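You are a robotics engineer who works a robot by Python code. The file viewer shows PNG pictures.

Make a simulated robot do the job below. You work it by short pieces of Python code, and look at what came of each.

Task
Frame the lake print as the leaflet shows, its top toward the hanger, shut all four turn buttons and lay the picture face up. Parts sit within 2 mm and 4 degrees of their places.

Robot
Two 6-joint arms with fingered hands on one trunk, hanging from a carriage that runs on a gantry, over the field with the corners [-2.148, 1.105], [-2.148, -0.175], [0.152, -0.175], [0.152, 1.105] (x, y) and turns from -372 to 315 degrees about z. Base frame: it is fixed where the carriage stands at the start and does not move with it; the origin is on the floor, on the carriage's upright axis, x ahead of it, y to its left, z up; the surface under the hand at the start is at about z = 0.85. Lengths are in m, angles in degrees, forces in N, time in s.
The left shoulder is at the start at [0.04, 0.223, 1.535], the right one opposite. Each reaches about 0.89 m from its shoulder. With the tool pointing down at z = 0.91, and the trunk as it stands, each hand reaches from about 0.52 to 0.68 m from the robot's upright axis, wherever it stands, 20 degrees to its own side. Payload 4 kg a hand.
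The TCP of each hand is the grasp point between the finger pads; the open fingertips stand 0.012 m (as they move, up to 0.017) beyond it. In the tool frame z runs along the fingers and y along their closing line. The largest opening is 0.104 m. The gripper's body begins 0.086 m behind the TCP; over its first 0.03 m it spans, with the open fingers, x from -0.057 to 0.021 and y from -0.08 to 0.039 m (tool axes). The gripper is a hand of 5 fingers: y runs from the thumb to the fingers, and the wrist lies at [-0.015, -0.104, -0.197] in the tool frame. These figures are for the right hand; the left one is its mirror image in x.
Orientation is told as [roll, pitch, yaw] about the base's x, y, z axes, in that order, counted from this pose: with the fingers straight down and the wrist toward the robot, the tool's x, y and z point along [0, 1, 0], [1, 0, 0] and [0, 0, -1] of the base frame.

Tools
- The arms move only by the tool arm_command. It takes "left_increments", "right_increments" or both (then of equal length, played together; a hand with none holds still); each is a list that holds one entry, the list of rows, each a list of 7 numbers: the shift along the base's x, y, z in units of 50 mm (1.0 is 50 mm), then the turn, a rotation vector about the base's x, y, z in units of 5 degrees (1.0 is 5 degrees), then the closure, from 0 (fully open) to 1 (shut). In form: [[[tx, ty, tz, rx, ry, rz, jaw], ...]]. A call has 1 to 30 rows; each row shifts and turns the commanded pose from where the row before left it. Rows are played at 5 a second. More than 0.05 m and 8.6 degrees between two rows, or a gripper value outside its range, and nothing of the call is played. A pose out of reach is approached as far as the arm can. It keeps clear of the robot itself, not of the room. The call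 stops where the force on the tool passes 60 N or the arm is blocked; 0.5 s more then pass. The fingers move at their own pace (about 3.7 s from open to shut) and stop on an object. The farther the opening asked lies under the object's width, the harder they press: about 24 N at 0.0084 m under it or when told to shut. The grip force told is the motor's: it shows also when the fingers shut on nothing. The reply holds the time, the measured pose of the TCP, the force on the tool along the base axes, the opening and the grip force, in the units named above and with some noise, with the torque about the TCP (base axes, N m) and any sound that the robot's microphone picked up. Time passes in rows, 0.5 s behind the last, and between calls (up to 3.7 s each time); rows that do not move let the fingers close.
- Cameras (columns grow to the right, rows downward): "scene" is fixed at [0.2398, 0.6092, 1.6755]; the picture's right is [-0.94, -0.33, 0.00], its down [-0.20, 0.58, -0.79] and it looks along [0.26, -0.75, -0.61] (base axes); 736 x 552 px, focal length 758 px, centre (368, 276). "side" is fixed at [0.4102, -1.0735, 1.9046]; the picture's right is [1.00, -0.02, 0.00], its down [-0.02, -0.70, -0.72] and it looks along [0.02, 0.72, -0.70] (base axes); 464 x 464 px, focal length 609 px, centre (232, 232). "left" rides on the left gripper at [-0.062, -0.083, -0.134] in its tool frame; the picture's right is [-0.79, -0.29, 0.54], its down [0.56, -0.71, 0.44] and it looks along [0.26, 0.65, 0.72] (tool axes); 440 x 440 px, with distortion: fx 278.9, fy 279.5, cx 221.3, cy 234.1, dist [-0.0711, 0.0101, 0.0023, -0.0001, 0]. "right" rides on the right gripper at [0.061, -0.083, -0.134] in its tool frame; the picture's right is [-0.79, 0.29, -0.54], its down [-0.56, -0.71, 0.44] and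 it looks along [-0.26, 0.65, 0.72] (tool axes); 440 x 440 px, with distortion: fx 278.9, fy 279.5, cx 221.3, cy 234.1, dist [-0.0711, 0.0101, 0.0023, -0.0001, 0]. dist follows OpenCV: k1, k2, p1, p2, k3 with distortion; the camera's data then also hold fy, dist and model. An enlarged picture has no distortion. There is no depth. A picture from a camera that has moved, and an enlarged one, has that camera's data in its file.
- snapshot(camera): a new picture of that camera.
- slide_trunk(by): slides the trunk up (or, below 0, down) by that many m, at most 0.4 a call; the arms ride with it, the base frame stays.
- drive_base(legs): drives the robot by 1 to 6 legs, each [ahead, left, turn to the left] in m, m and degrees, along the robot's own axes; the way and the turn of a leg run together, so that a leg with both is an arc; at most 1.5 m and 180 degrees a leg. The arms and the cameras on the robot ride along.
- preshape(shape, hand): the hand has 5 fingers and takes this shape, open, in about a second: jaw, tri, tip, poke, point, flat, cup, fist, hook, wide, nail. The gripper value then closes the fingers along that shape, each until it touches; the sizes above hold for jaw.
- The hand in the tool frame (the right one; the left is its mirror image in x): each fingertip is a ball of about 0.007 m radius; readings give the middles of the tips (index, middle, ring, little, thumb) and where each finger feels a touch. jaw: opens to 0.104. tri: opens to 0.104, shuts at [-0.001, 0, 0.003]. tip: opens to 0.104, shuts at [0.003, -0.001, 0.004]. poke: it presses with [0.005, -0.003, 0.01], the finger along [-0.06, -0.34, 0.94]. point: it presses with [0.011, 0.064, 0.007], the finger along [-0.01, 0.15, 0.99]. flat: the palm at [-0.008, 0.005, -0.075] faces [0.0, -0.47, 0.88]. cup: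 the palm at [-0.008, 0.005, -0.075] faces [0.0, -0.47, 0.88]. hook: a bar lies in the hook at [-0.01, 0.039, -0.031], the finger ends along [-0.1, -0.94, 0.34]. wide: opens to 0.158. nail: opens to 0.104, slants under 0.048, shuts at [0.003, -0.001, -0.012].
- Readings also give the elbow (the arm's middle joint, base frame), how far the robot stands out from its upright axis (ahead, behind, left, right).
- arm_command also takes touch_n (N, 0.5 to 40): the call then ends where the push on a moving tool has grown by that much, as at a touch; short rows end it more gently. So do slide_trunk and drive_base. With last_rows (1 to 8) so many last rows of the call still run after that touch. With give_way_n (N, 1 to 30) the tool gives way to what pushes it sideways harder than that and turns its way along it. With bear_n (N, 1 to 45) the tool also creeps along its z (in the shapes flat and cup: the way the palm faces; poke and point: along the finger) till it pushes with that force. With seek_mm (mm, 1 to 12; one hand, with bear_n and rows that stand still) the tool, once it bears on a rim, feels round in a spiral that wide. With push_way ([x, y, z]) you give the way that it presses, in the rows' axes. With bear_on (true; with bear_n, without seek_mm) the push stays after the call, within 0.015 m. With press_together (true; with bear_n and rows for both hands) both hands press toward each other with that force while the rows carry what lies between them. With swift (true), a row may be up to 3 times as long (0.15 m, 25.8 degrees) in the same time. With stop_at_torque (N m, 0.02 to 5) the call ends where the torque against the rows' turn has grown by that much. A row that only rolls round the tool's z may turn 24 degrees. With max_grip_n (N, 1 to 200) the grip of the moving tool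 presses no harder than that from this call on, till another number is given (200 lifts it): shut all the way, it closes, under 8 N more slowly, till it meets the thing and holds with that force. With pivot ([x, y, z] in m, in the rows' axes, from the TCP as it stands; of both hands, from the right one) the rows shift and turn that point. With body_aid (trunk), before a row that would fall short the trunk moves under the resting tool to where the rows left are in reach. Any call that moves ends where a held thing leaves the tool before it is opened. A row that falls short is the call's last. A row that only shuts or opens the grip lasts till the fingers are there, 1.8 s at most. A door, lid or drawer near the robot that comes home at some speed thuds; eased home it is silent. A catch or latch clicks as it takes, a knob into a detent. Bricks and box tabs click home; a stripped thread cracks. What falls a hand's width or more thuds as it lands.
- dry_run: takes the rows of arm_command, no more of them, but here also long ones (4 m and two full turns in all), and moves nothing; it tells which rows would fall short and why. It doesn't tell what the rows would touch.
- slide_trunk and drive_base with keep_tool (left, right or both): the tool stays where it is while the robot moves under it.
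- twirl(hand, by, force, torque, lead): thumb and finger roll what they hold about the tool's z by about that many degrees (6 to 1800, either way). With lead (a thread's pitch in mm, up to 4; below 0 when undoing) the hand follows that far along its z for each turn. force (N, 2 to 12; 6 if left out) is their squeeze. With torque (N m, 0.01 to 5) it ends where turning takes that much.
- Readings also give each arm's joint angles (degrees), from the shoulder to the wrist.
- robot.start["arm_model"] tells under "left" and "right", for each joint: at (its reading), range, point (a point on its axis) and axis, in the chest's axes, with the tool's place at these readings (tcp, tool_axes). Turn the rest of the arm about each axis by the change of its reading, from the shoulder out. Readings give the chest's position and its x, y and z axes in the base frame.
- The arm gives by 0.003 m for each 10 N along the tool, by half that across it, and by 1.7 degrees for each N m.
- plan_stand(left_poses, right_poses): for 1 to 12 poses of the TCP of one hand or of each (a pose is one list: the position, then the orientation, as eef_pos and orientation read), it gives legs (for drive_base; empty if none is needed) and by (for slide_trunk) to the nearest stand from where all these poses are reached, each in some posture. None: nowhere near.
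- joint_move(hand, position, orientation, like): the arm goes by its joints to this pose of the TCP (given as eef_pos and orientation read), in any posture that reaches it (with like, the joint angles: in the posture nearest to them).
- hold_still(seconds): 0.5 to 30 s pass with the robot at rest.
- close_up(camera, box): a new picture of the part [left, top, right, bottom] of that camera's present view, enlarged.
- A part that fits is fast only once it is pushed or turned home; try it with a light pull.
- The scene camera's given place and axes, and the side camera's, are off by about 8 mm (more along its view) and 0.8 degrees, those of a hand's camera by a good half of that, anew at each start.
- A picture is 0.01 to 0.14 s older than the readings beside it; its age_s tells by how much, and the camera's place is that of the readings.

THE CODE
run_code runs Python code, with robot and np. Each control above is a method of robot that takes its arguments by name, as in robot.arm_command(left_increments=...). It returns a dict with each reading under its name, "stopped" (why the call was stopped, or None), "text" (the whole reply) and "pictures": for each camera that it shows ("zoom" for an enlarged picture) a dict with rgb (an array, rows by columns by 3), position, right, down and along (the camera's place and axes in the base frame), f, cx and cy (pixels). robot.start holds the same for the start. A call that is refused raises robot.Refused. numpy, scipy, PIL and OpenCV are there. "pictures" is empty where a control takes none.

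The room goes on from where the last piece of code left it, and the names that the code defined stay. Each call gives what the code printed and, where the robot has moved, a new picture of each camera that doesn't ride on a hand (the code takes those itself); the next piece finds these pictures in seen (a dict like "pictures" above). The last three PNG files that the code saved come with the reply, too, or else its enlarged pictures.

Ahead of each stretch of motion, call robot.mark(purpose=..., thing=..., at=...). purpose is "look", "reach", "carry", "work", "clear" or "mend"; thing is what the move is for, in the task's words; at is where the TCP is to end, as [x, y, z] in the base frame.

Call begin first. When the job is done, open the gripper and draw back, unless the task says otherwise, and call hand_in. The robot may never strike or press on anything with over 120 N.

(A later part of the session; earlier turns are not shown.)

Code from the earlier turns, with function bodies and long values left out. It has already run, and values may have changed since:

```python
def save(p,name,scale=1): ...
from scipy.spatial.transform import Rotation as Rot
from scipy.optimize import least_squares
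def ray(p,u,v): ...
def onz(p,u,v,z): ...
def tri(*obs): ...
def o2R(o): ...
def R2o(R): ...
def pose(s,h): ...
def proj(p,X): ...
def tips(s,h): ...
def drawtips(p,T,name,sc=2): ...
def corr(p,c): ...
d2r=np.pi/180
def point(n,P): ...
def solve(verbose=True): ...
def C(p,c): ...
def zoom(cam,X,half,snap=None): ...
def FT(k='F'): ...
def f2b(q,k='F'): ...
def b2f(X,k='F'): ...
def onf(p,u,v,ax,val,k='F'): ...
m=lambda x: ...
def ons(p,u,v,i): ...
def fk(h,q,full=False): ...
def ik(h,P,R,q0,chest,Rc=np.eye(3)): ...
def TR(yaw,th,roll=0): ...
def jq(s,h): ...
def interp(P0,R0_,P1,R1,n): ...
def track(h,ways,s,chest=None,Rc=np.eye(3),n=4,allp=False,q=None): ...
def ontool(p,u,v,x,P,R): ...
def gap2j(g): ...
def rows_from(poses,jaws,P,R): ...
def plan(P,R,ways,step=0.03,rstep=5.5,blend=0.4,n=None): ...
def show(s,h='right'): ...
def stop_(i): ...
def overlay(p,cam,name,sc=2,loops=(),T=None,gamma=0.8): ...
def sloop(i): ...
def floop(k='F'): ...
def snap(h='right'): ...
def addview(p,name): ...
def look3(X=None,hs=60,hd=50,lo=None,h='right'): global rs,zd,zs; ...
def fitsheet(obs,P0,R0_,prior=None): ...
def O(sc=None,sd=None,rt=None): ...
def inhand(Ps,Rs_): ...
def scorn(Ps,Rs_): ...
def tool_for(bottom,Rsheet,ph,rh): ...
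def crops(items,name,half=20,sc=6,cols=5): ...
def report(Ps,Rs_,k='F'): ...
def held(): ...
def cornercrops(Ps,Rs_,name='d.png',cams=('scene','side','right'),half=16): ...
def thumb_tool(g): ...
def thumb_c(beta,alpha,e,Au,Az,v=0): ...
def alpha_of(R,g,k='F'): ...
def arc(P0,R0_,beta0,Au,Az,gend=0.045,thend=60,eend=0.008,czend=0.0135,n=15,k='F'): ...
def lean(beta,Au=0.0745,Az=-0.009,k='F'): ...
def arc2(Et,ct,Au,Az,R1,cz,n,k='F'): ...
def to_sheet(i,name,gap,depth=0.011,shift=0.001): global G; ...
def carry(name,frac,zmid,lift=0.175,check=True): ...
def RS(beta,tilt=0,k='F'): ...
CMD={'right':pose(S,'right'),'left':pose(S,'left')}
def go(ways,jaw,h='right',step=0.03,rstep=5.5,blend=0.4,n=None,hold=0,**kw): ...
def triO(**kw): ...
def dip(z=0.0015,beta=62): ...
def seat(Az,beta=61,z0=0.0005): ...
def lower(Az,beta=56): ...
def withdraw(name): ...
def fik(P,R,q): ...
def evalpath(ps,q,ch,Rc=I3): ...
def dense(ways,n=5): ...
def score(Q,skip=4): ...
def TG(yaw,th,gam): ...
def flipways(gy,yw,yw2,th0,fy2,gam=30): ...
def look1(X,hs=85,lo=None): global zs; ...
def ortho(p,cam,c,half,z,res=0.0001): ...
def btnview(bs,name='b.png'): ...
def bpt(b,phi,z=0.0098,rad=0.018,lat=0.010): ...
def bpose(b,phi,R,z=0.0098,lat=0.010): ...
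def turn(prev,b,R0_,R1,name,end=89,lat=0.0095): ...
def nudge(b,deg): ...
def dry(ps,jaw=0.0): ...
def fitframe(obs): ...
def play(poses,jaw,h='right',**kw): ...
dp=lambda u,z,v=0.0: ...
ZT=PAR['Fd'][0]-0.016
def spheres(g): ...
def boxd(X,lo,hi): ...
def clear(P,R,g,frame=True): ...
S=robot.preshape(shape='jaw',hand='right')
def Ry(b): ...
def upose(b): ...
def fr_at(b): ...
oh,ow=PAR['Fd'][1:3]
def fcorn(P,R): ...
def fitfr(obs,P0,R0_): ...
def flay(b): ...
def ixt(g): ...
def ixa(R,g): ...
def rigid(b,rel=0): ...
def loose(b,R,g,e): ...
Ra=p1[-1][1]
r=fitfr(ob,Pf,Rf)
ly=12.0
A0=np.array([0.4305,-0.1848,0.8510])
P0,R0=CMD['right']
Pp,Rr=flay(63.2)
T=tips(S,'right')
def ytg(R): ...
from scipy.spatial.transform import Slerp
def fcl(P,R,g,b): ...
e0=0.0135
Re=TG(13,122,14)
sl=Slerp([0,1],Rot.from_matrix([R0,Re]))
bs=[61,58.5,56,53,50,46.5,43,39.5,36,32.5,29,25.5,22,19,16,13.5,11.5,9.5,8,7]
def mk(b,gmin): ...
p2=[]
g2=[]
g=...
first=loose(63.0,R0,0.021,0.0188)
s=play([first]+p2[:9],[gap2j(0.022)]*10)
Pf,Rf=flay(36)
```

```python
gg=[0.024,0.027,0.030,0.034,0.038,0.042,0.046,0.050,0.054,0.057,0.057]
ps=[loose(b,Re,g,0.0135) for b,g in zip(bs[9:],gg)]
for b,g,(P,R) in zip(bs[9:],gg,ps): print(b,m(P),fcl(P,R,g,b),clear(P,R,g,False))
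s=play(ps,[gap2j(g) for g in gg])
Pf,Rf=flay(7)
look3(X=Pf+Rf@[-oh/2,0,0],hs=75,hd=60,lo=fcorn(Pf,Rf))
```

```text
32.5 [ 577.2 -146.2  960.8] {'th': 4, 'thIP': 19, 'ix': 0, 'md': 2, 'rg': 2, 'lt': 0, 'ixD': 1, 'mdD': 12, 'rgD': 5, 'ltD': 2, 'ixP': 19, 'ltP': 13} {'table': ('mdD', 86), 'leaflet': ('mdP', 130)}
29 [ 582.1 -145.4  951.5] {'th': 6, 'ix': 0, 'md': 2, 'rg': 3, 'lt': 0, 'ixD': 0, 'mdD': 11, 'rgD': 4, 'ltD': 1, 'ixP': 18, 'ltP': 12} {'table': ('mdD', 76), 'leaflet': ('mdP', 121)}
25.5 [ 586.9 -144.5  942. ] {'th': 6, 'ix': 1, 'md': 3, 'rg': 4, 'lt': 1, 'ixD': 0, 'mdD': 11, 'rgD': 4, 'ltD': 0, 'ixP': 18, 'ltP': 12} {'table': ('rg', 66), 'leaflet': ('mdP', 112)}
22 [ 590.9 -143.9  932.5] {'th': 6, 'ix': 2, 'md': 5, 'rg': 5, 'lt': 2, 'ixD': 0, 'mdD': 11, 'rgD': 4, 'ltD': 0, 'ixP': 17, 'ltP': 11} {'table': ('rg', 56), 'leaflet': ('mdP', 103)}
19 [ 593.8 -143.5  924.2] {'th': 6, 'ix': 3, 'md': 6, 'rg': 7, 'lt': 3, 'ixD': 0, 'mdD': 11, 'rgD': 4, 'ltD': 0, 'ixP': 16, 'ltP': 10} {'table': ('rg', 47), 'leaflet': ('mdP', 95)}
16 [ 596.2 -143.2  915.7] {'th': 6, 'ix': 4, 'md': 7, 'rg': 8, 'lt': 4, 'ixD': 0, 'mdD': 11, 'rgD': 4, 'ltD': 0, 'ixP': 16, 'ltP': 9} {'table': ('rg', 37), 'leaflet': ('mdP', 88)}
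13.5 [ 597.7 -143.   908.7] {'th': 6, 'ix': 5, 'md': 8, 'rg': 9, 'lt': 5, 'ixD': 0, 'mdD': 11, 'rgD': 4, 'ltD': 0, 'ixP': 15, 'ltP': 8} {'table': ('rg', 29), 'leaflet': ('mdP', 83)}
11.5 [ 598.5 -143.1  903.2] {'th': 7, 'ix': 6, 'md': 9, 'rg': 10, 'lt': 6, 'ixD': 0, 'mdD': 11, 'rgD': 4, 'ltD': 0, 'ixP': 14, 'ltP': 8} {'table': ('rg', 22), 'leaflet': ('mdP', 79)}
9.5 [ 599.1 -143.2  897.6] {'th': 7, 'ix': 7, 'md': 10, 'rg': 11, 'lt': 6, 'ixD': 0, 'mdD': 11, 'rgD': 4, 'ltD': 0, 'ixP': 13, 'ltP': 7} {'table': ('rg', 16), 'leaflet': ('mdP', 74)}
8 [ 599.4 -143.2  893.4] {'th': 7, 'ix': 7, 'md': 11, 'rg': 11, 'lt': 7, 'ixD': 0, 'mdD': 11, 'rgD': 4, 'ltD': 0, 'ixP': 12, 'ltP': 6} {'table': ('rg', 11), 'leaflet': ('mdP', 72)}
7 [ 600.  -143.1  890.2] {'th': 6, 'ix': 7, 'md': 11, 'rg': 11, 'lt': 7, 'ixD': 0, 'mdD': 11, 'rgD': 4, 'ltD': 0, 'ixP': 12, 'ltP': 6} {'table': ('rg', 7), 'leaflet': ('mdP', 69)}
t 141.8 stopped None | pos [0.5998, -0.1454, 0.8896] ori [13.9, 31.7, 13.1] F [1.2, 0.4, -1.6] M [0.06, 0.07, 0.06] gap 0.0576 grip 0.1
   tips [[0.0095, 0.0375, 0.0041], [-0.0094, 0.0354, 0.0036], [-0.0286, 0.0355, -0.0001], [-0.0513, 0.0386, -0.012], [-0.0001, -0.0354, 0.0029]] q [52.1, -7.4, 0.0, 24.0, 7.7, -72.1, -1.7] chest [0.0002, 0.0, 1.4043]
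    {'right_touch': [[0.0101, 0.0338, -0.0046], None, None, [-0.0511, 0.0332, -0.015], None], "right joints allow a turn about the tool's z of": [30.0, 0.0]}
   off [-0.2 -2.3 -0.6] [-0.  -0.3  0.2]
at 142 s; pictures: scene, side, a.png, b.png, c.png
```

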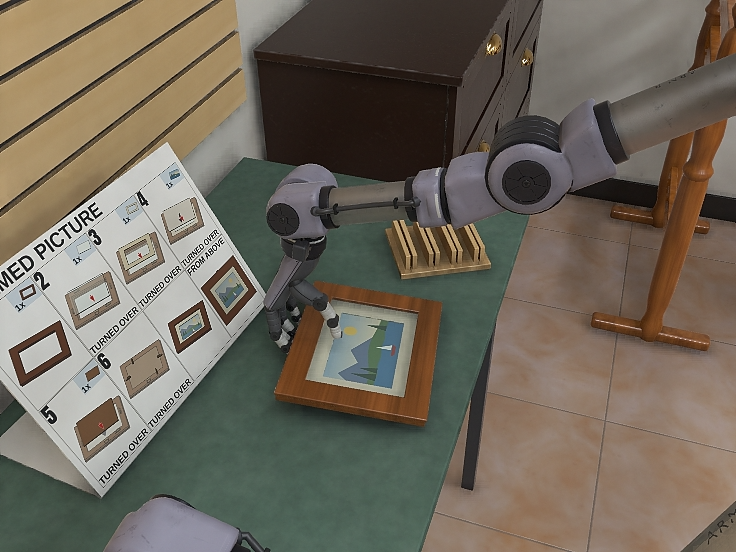

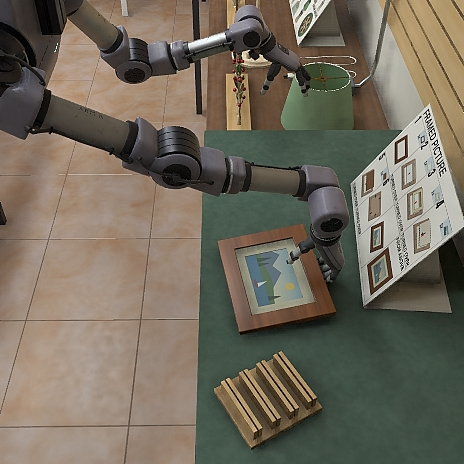

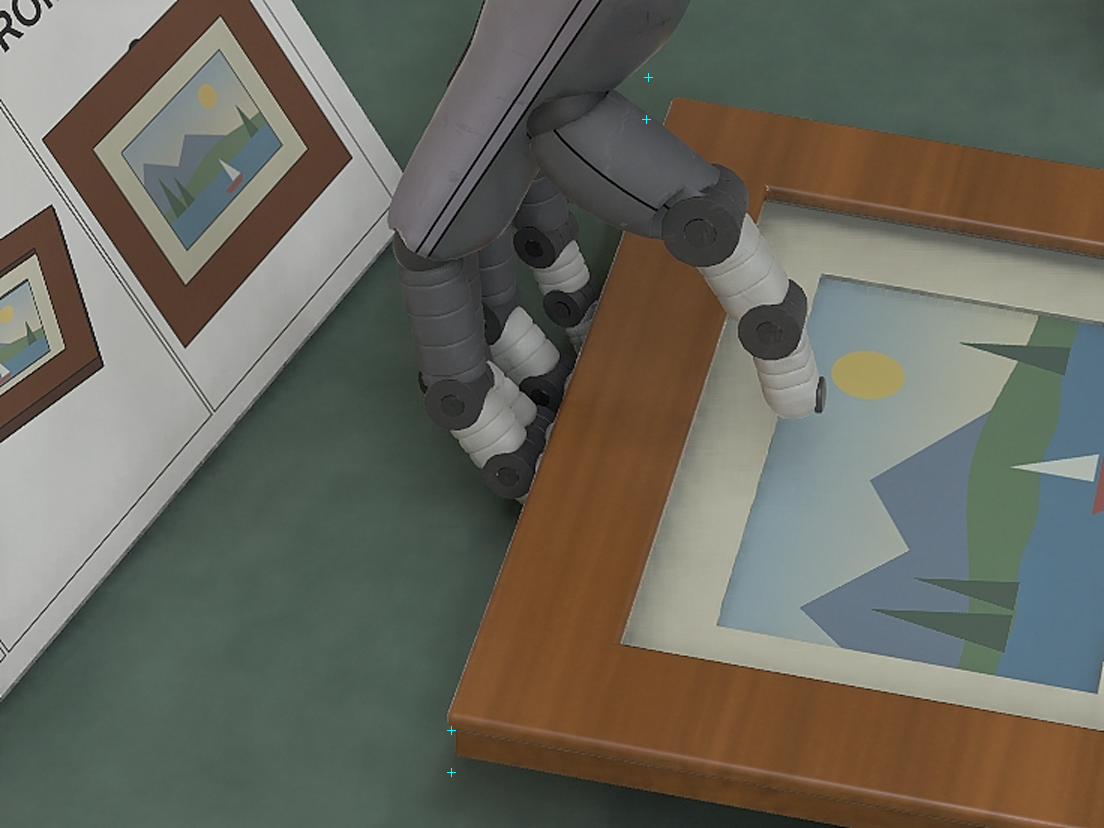

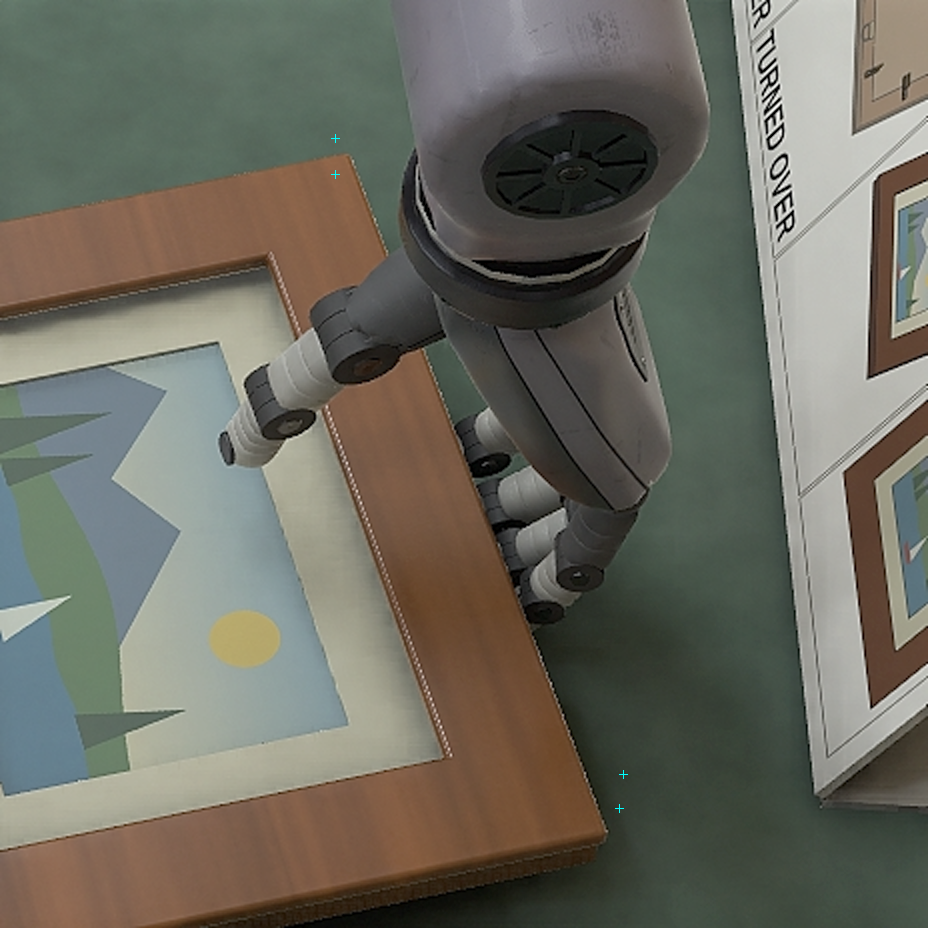

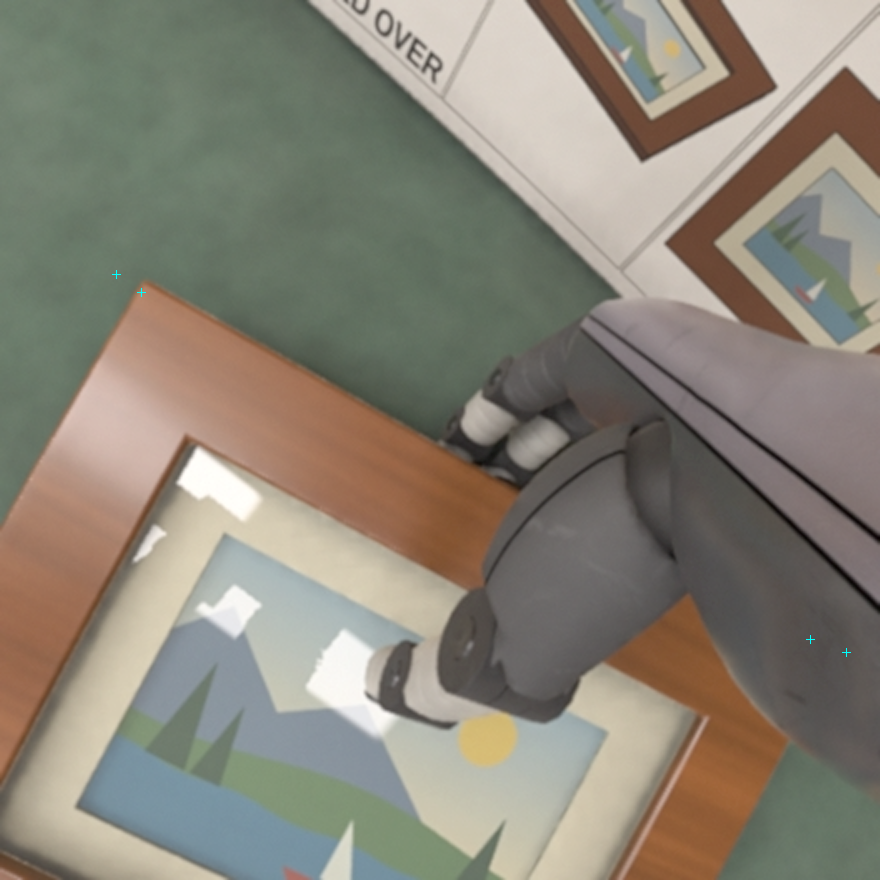

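```python
ob=O({'f-+':(447,716),'b-+':(456,756),'f--':(673,97)},{'f-+':(350,154),'f--':(609,836),'b--':(601,862)},{'f-+':(146,279)})
Pf,Rf=fitfr(ob,Pf,Rf)
T=tips(S,'right');print(m(T-[0,0,ZT]))
print(Rf)
yawf=np.degrees(np.arctan2(-Rf[0,1],Rf[1,1]));bf=np.degrees(np.arcsin(-Rf[2,0]));print(yawf,bf)
ly=yawf;RL=Rot.from_euler('z',ly,degrees=True).as_matrix()
d=Pf-flay(bf)[0];print(m(d));A0=A0+[d[0],d[1],0]
print(m((T-flay(0)[0])@flay(0)[1]))
```

```text
res [ 0.7 -2.2 -0.9  0.6 -1.   1.4  0.1  2.2 -0.3 -3.  -1.2  0.2  0.6  1. ]
yaw,roll,beta [ 10.3   2.6 179.4] centre [ 0.53   -0.1675  0.8755]
{'b++': [404.9, -59.0, 29.1], 'b+-': [451.1, -313.0, 17.6], 'b-+': [608.9, -22.0, 31.1], 'b--': [655.1, -275.9, 19.6]}
tips in frame [[-103.0, 20.6, 9.0], [-100.0, 1.9, 10.4], [-100.5, -17.7, 10.5], [-107.6, -42.1, 5.9], [-41.3, 9.6, -29.5]]
[[ 627.7 -128.4   17.3]
 [ 628.1 -147.3   15. ]
 [ 632.  -166.4   14.1]
 [ 643.4 -189.3   17.6]
 [ 568.9 -152.    54.7]]
[[-0.9839 -0.1788  0.0016]
 [-0.1786  0.9829  0.0457]
 [-0.0098  0.0446 -0.999 ]]
10.311144739889079 0.5592189825738386
[-5.1 -1.7 12.7]
[[-103.    20.9   -6.5]
 [-100.     2.3   -4.1]
 [-100.5  -17.2   -3.2]
 [-107.5  -41.8   -6.7]
 [ -40.9    8.3  -43.8]]
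at 142 s; pictures: none, as the robot has not moved
```

```python
Pf0,Rf0=Pf,Rf
look3(X=Pf,hs=100,hd=70)
```

```text
at 142 s; pictures: a.png, b.png, c.png
```

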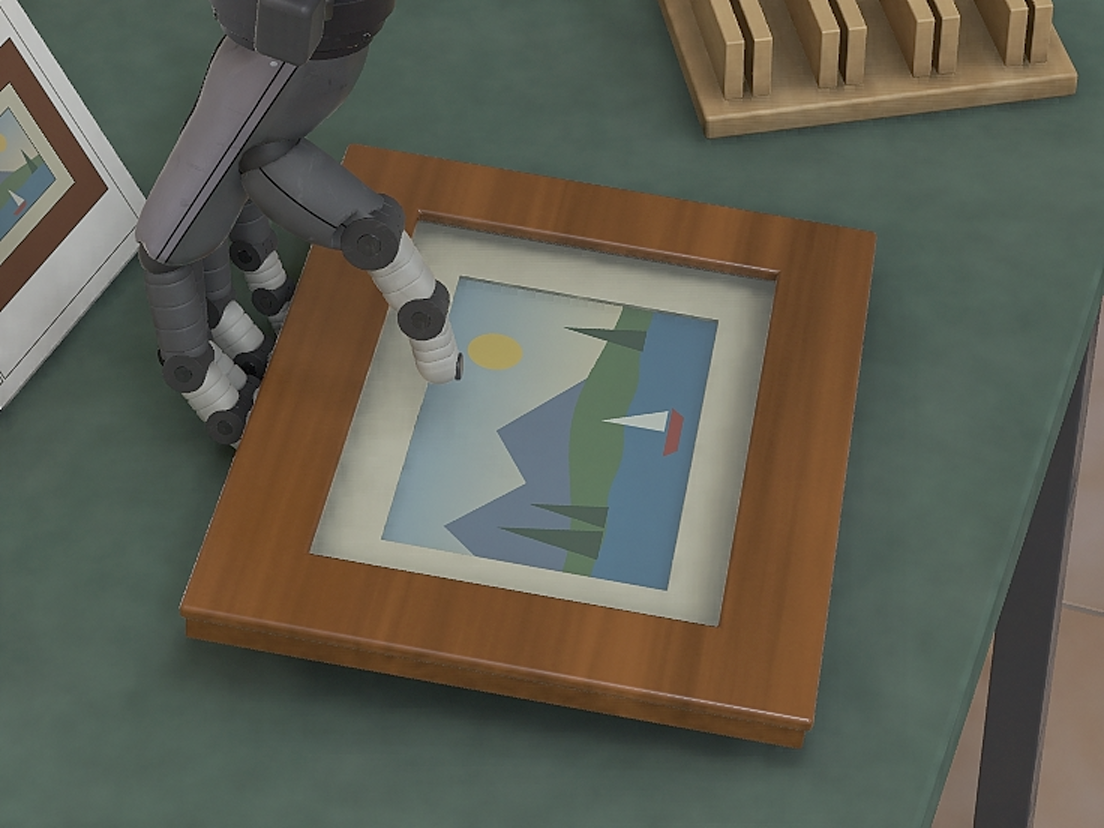

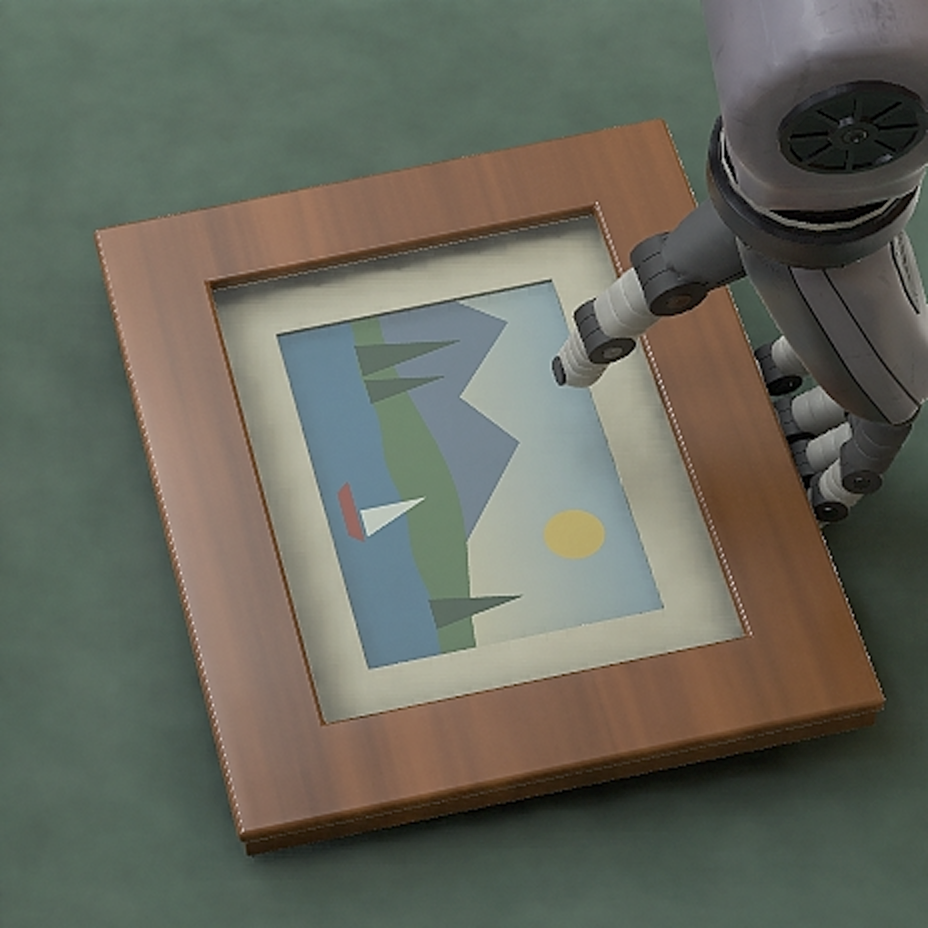

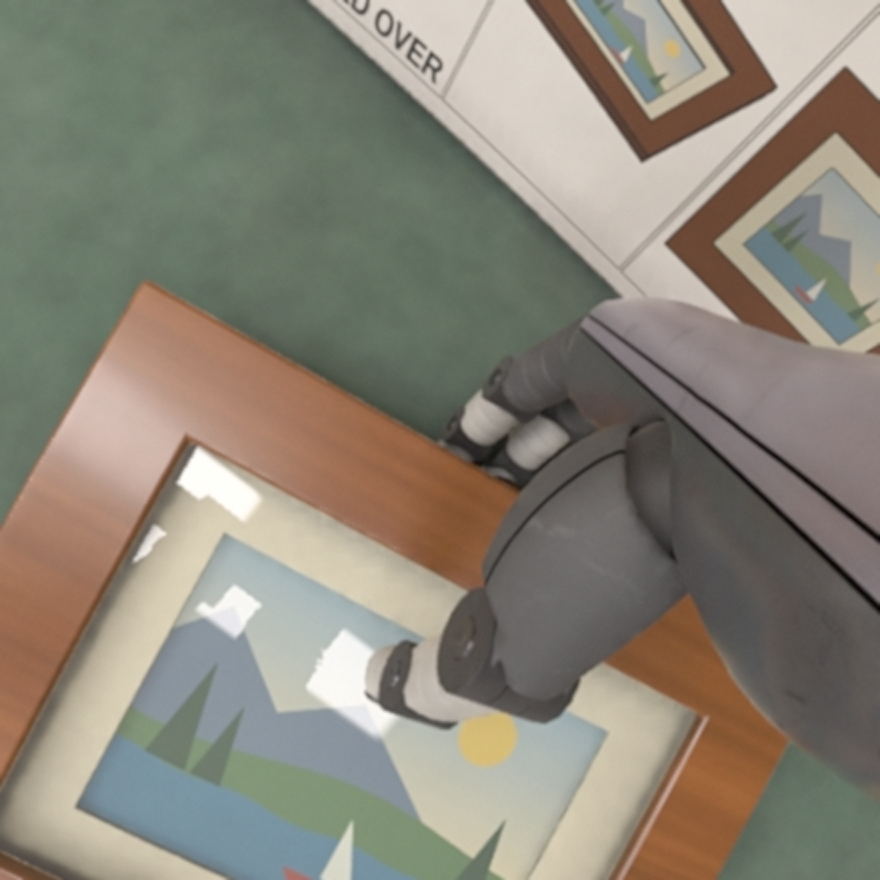

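```python
ob=O({'f-+':(179,608),'b-+':(186,637),'f--':(349,143),'f+-':(877,232),'f++':(813,724),'b++':(801,748)},{'f-+':(665,119),'f--':(886,702),'b--':(876,724),'f++':(95,230),'f+-':(241,836),'b+-':(248,856)},{'f-+':(146,279)})
Pf,Rf=fitfr(ob,Pf,Rf)
yawf=np.degrees(np.arctan2(-Rf[0,1],Rf[1,1]));ly=yawf;RL=Rot.from_euler('z',ly,degrees=True).as_matrix()
bf=np.degrees(np.arcsin(-Rf[2,0]));d=Pf-flay(bf)[0];A0=A0+[d[0],d[1],0];print(yawf,bf,m(d),flay(0)[0])
Pc,Rc=pose(S,'right');CMD['right']
I0=Pc+Rc@ixt(0.057);print(m(I0-[0,0,ZT]))
# index tip path: (ahead, height over table), theta, gamma, gap
W=[(1,15,121,13,.059),(3,12.5,120,11,.062),(6,11.5,118.5,9,.065),(10,11,117,7,.068),(15,11.5,115,5,.071),(20,16,113,4,.075),(23,28,111,3,.080),(22,48,108,2,.085),(19,73,104,1,.090),(14,100,100,0,.095),(9,124,96,0,.100),(5,141,93,0,.104),(3,149,91,0,.104)]
p3=[];g3=[]
for a,z,th,gm,g in W:
    R=TG(13,th,gm);I=I0+RL@[a/1000,0,0];I[2]=ZT+z/1000;P=I-R@ixt(g);p3.append((P,R));g3.append(g)
    print(m(P),fcl(P,R,g,0),clear(P,R,g,False))
print(m(CMD['right'][0]-Pc))
print(dry(p3))
print(evalpath(p3,jq(S,'right'),np.array(S['chest position'])))
```

```text
res [ 2.9 -1.7 -0.9  0.7  2.   1.2 -2.5  0.7 -3.6 -3.5 -0.7  1.5 -1.8  1.5 -2.8 -2.2  0.   0.3  1.6  1.7  1.2 -2.4 -0.   0.3 -1.2  2.2]
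yaw,roll,beta [ 10.2   2.5 174.7] centre [ 0.53   -0.1666  0.8674]
{'b++': [405.5, -57.4, 12.4], 'b+-': [451.1, -311.4, 1.0], 'b-+': [608.9, -21.7, 31.5], 'b--': [654.5, -275.8, 20.1]}
tips in frame [[-102.4, 20.3, 9.3], [-99.4, 1.6, 10.5], [-99.9, -18.0, 10.6], [-107.4, -42.4, 6.7], [-44.1, 9.2, -34.1]]
10.179012934309997 5.277217319676238 [ 1.2  1.4 -2.2] [ 0.5314 -0.1663  0.862 ]
[ 626.1 -129.5   18.4]
[ 599.8 -145.5  886.5] {'th': 17, 'ix': -10, 'md': -7, 'rg': -7, 'lt': -5, 'ixD': -1, 'mdD': 5, 'rgD': -1, 'ltD': 2, 'ixP': 19, 'ltP': 15} {'table': ('rg', 4), 'leaflet': ('mdP', 68)}
[ 600.3 -145.5  884.5] {'th': 15, 'ix': -8, 'md': -5, 'rg': -6, 'lt': -2, 'ixD': 0, 'mdD': 7, 'rgD': 2, 'ltD': 4, 'ixP': 18, 'ltP': 16} {'table': ('md', 2), 'leaflet': ('mdP', 67)}
[ 601.7 -145.4  883.6] {'th': 14, 'ix': -5, 'md': -4, 'rg': -4, 'lt': 2, 'ixD': 3, 'mdD': 10, 'rgD': 5, 'ltD': 7, 'ixP': 19, 'ltP': 19} {'table': ('md', 2), 'leaflet': ('mdP', 66)}
[ 603.9 -145.1  883.2] {'th': 13, 'ix': -1, 'md': -1, 'rg': 1, 'lt': 7, 'ixD': 6, 'mdD': 14, 'rgD': 9, 'ltD': 12} {'table': ('md', 2), 'leaflet': ('mdP', 64)}
[ 607.  -144.7  883.4] {'th': 13, 'ix': 4, 'md': 4, 'rg': 6, 'lt': 13, 'ixD': 10, 'mdD': 19, 'rgD': 14, 'ltD': 17} {'table': ('md', 3), 'leaflet': ('lt', 63)}
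[ 609.6 -144.5  887.5] {'th': 16, 'ix': 9, 'md': 9, 'rg': 11, 'lt': 18, 'ixD': 14, 'rgD': 18} {'table': ('md', 8), 'leaflet': ('lt', 61)}
[ 609.7 -144.8  899.1] {'ix': 12, 'md': 13, 'rg': 15} {'table': ('md', 20), 'leaflet': ('lt', 65)}
[ 605.6 -145.8  917.8] {} {'table': ('md', 40), 'leaflet': ('lt', 77)}
[ 599.3 -147.3  940.3] {} {'table': ('md', 66), 'leaflet': ('lt', 93)}
[ 591.1 -149.1  964.4] {} {'table': ('ix', 93), 'leaflet': ('lt', 111)}
[ 583.  -150.9  985. ] {} {'table': ('ix', 117), 'leaflet': ('lt', 128)}
[ 576.8 -152.4  999.2] {} {'table': ('ix', 134), 'leaflet': ('lt', 141)}
[ 574.6 -152.8 1005.1] {} {'table': ('ix', 142), 'leaflet': ('lt', 147)}
[0.2 1.7 0.5]
right hand would fall short: row 11, 12, 13 (row 11: the arm would meet the robot's body; short by 0.018 m and 3.0 degrees; the last pose is in reach with the trunk moved by -0.2 m; with body_aid the robot looks for a place from which the rows are in reach)
[[ 50.8     -7.5093  26.1371   6.7201 -71.9998  -1.8636]
 [ 49.1068  -8.1325  28.9305   4.5408 -72.0377  -2.1968]
 [ 46.92    -8.783   32.8161   2.324  -72.197   -2.6433]
 [ 45.3706  -9.4347  35.4356   0.1496 -71.7204  -3.1123]
 [ 43.5297 -10.1067  38.5829  -2.0405 -70.9864  -3.6825]
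 [ 41.5748 -10.5153  42.7053  -3.1633 -71.1494  -4.2348]
 [ 38.9458 -11.0933  49.2867  -4.443  -73.0946  -4.9817]
 [ 34.9624 -11.9313  59.2126  -5.8354 -76.0255  -6.2914]
 [ 30.7786 -12.9861  69.7033  -7.1679 -78.2891  -8.0354]
 [ 27.1714 -14.2197  79.1886  -8.4822 -80.0735  -9.9587]
 [ 24.132  -14.9934  87.1169  -8.3547 -80.9786 -11.4946]
 [ 22.011  -15.5676  92.4498  -8.1363 -81.2177 -12.6283]
 [ 20.7607 -15.8428  95.0287  -7.8717 -80.5779 -13.2405]]
at 142 s; pictures: scene, side
```

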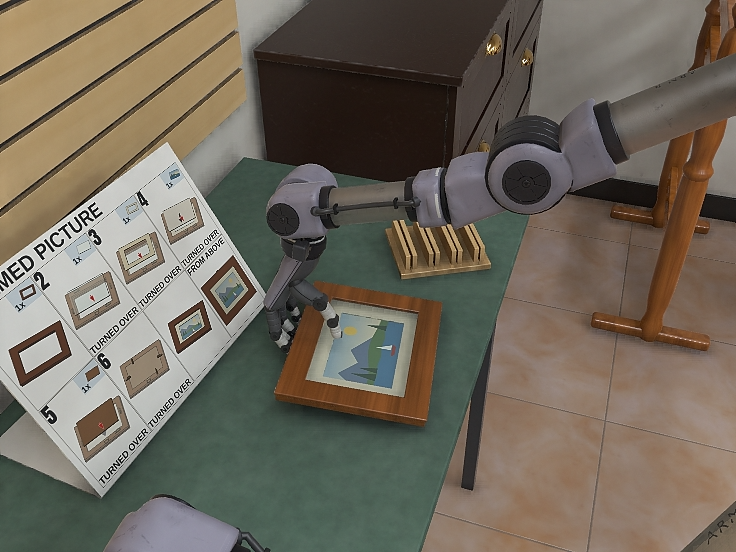

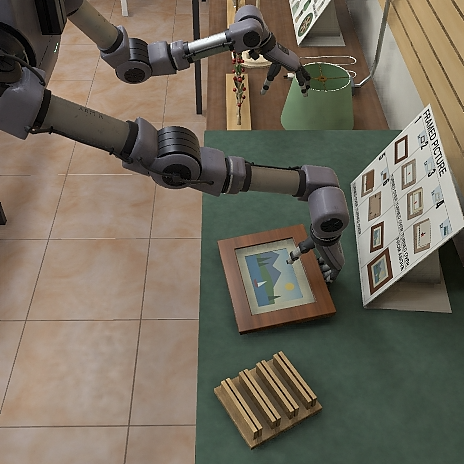

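```python
W=[(1,15,121,13,.059),(3,13,120,11,.062),(6,12,118.5,9,.065),(10,11.3,117,7,.068),(14,11,115.5,5,.071),(19,11.2,114,4,.074),(24,12.5,112.5,3,.077)]
p3=[];g3=[]
for a,z,th,gm,g in W:
    R=TG(13,th,gm);I=I0+RL@[a/1000,0,0];I[2]=ZT+z/1000;P=I-R@ixt(g)+[0,0.001,0];p3.append((P,R));g3.append(g)
    print(m(P),clear(P,R,g,False))
robot.mark(purpose='carry',thing='picture frame (set it down face up)',at=[float(x) for x in p3[-1][0]])
s=play(p3,[gap2j(g) for g in g3],touch_n=10)
Pf,Rf=flay(0)
look3(X=Pf,hs=100,hd=75,lo=fcorn(Pf,Rf))
```

```text
[ 599.8 -144.5  886.5] {'table': ('rg', 4), 'leaflet': ('mdP', 68)}
[ 600.3 -144.5  885. ] {'table': ('md', 3), 'leaflet': ('mdP', 67)}
[ 601.7 -144.4  884.1] {'table': ('md', 2), 'leaflet': ('mdP', 66)}
[ 603.9 -144.1  883.5] {'table': ('md', 2), 'leaflet': ('mdP', 65)}
[ 606.2 -143.8  883.2] {'table': ('md', 2), 'leaflet': ('lt', 63)}
[ 609.4 -143.4  883.1] {'table': ('md', 3), 'leaflet': ('lt', 59)}
[ 612.5 -143.   884.1] {'table': ('md', 5), 'leaflet': ('lt', 56)}
t 143.8 stopped None | pos [0.6141, -0.1433, 0.8818] ori [3.1, 22.6, 12.9] F [-0.1, 1.3, -1.1] M [0.03, -0.01, -0.02] gap 0.0762 grip 0.0
   tips [[0.0101, 0.0453, 0.0043], [-0.0099, 0.0459, 0.0044], [-0.0302, 0.0447, -0.0001], [-0.0532, 0.0449, -0.013], [-0.0001, -0.0458, 0.0038]] q [42.4, -10.7, 0.0, 40.2, -4.0, -69.1, -4.1] chest [0.0003, 0.0, 1.4043]
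    {"right joints allow a turn about the tool's z of": [50.0, -20.0]}
   off [ 1.6 -0.3 -2.3] [ 0.1  0.1 -0.1]
at 144 s; pictures: scene, side, a.png, b.png, c.png
```

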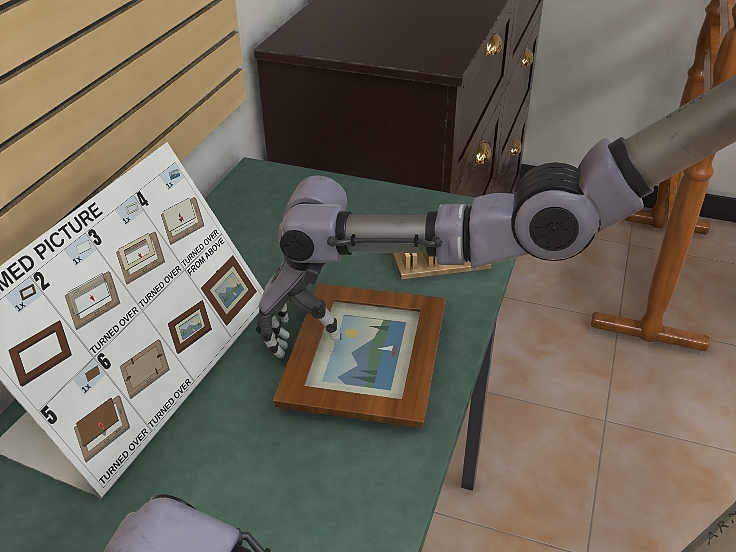

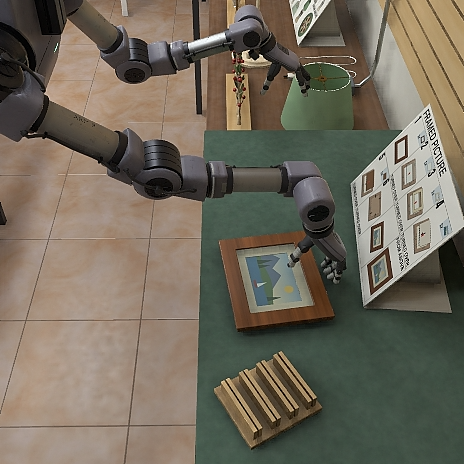

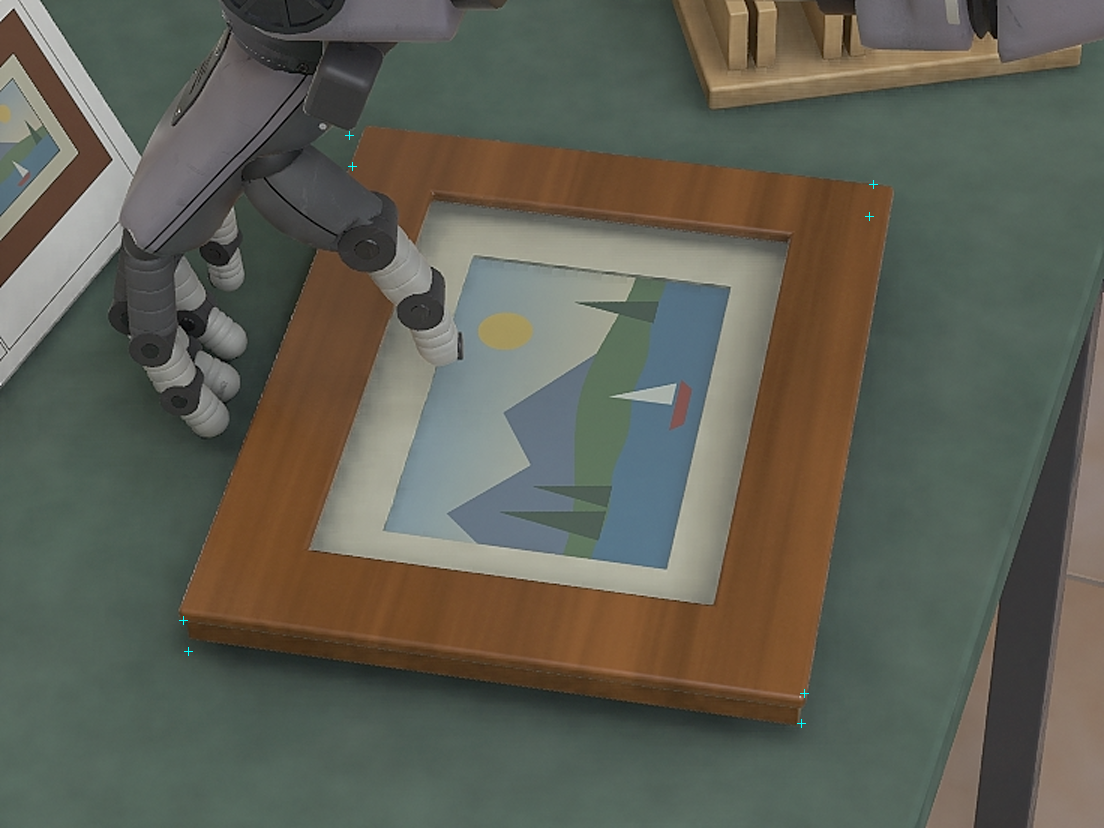

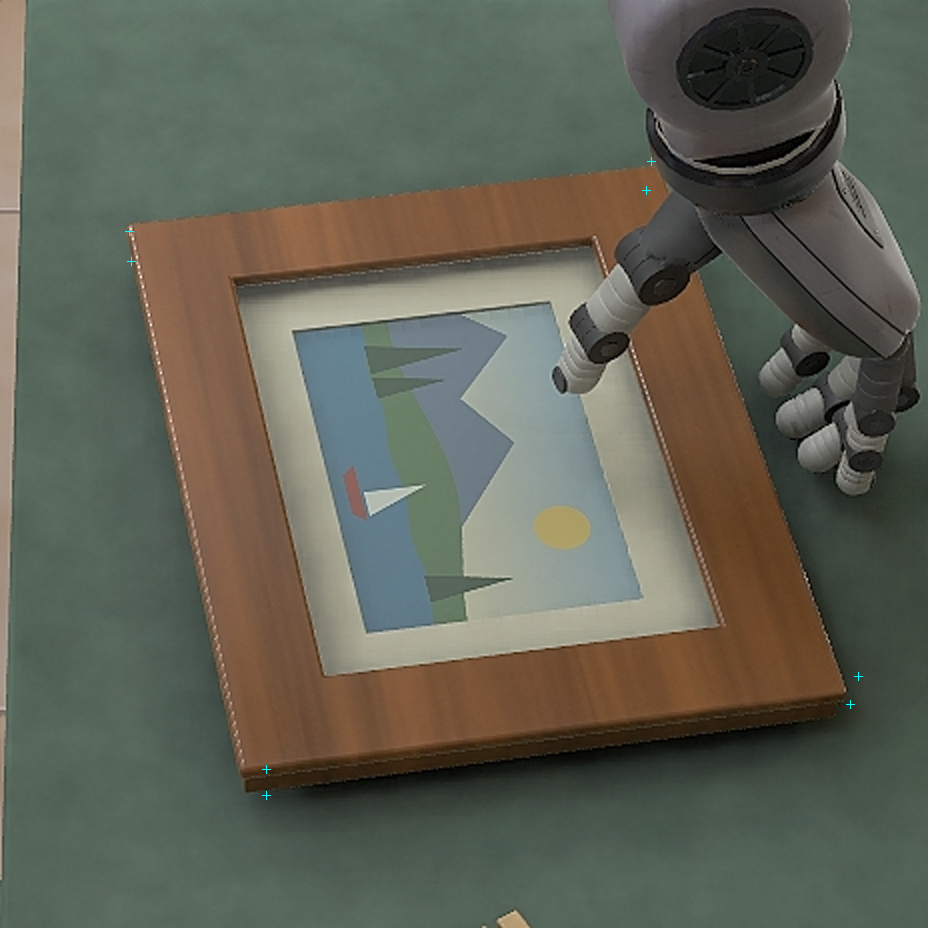

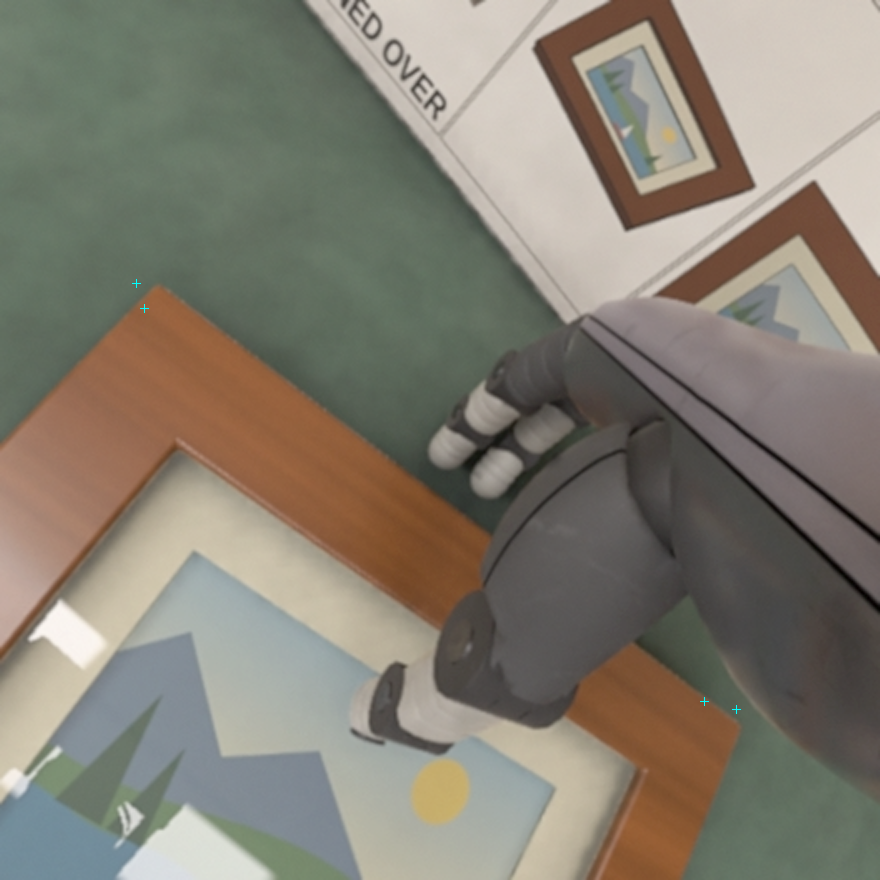

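```python
Pc,Rc=CMD['right']
WW=[((0.000,0.000,0.010),13,111.5,2.5,.079),((-0.002,-0.002,0.030),13,109,2,.083),((-0.006,-0.010,0.057),12,105,1,.088),((-0.012,-0.028,0.084),10.5,101,0,.093),((-0.018,-0.056,0.106),8,97,0,.098),((-0.024,-0.090,0.121),5.5,94,0,.104),((-0.029,-0.124,0.130),3,91.5,0,.104),((-0.032,-0.150,0.134),1,90.3,0,.104),((-0.033,-0.162,0.135),0,90,0,.104)]
p4=[(Pc+np.array(d),TG(y,th,gm)) for d,y,th,gm,g in WW];g4=[w[-1] for w in WW]
for (P,R),g in zip(p4,g4):
    c=clear(P,R,g,False);f=fcl(P,R,g,0);print(m(P),f,c)
    assert c['leaflet'][1]>35 and min(list(f.values())+[99])>6
robot.mark(purpose='clear',thing='picture frame',at=[float(x) for x in p4[-1][0]])
s=play(p4,[gap2j(g) for g in g4])
look3(X=Pf,hs=100,hd=75)
```

```text
[ 612.9 -143.1  893.6] {'ix': 15, 'md': 15, 'rg': 18} {'table': ('md', 14), 'leaflet': ('lt', 60)}
[ 610.9 -145.1  913.6] {} {'table': ('md', 36), 'leaflet': ('lt', 70)}
[ 606.9 -153.1  940.6] {} {'table': ('md', 65), 'leaflet': ('lt', 87)}
[ 600.9 -171.1  967.6] {} {'table': ('ix', 95), 'leaflet': ('lt', 104)}
[ 594.9 -199.1  989.6] {} {'table': ('ix', 121), 'leaflet': ('lt', 120)}
[ 588.9 -233.1 1004.6] {} {'table': ('ix', 138), 'leaflet': ('rg', 130)}
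[ 583.9 -267.1 1013.6] {} {'table': ('ix', 150), 'leaflet': ('rg', 138)}
[ 580.9 -293.1 1017.6] {} {'table': ('ix', 155), 'leaflet': ('rg', 142)}
[ 579.9 -305.1 1018.6] {} {'table': ('ix', 156), 'leaflet': ('md', 142)}
t 146.1 stopped None | pos [0.5762, -0.3051, 1.0197] ori [0.1, 0.2, 0.1] F [0.7, 0.1, 0.1] M [0.05, -0.01, -0.04] gap 0.1041 grip 0.1
   tips [[0.0109, 0.0571, 0.0031], [-0.0102, 0.0585, 0.0042], [-0.0309, 0.0585, 0.0002], [-0.0551, 0.0552, -0.0173], [-0.0009, -0.0599, 0.0019]] q [20.3, 6.1, 0.0, 98.7, 6.0, -82.1, 0.9] chest [0.0002, 0.0, 1.4043]
    {"right joints allow a turn about the tool's z of": [120.0, -100.0]}
   off [-3.7 -0.   1.1] [0.1 0.2 0.1]
at 146 s; pictures: scene, side, a.png, b.png, c.png
```

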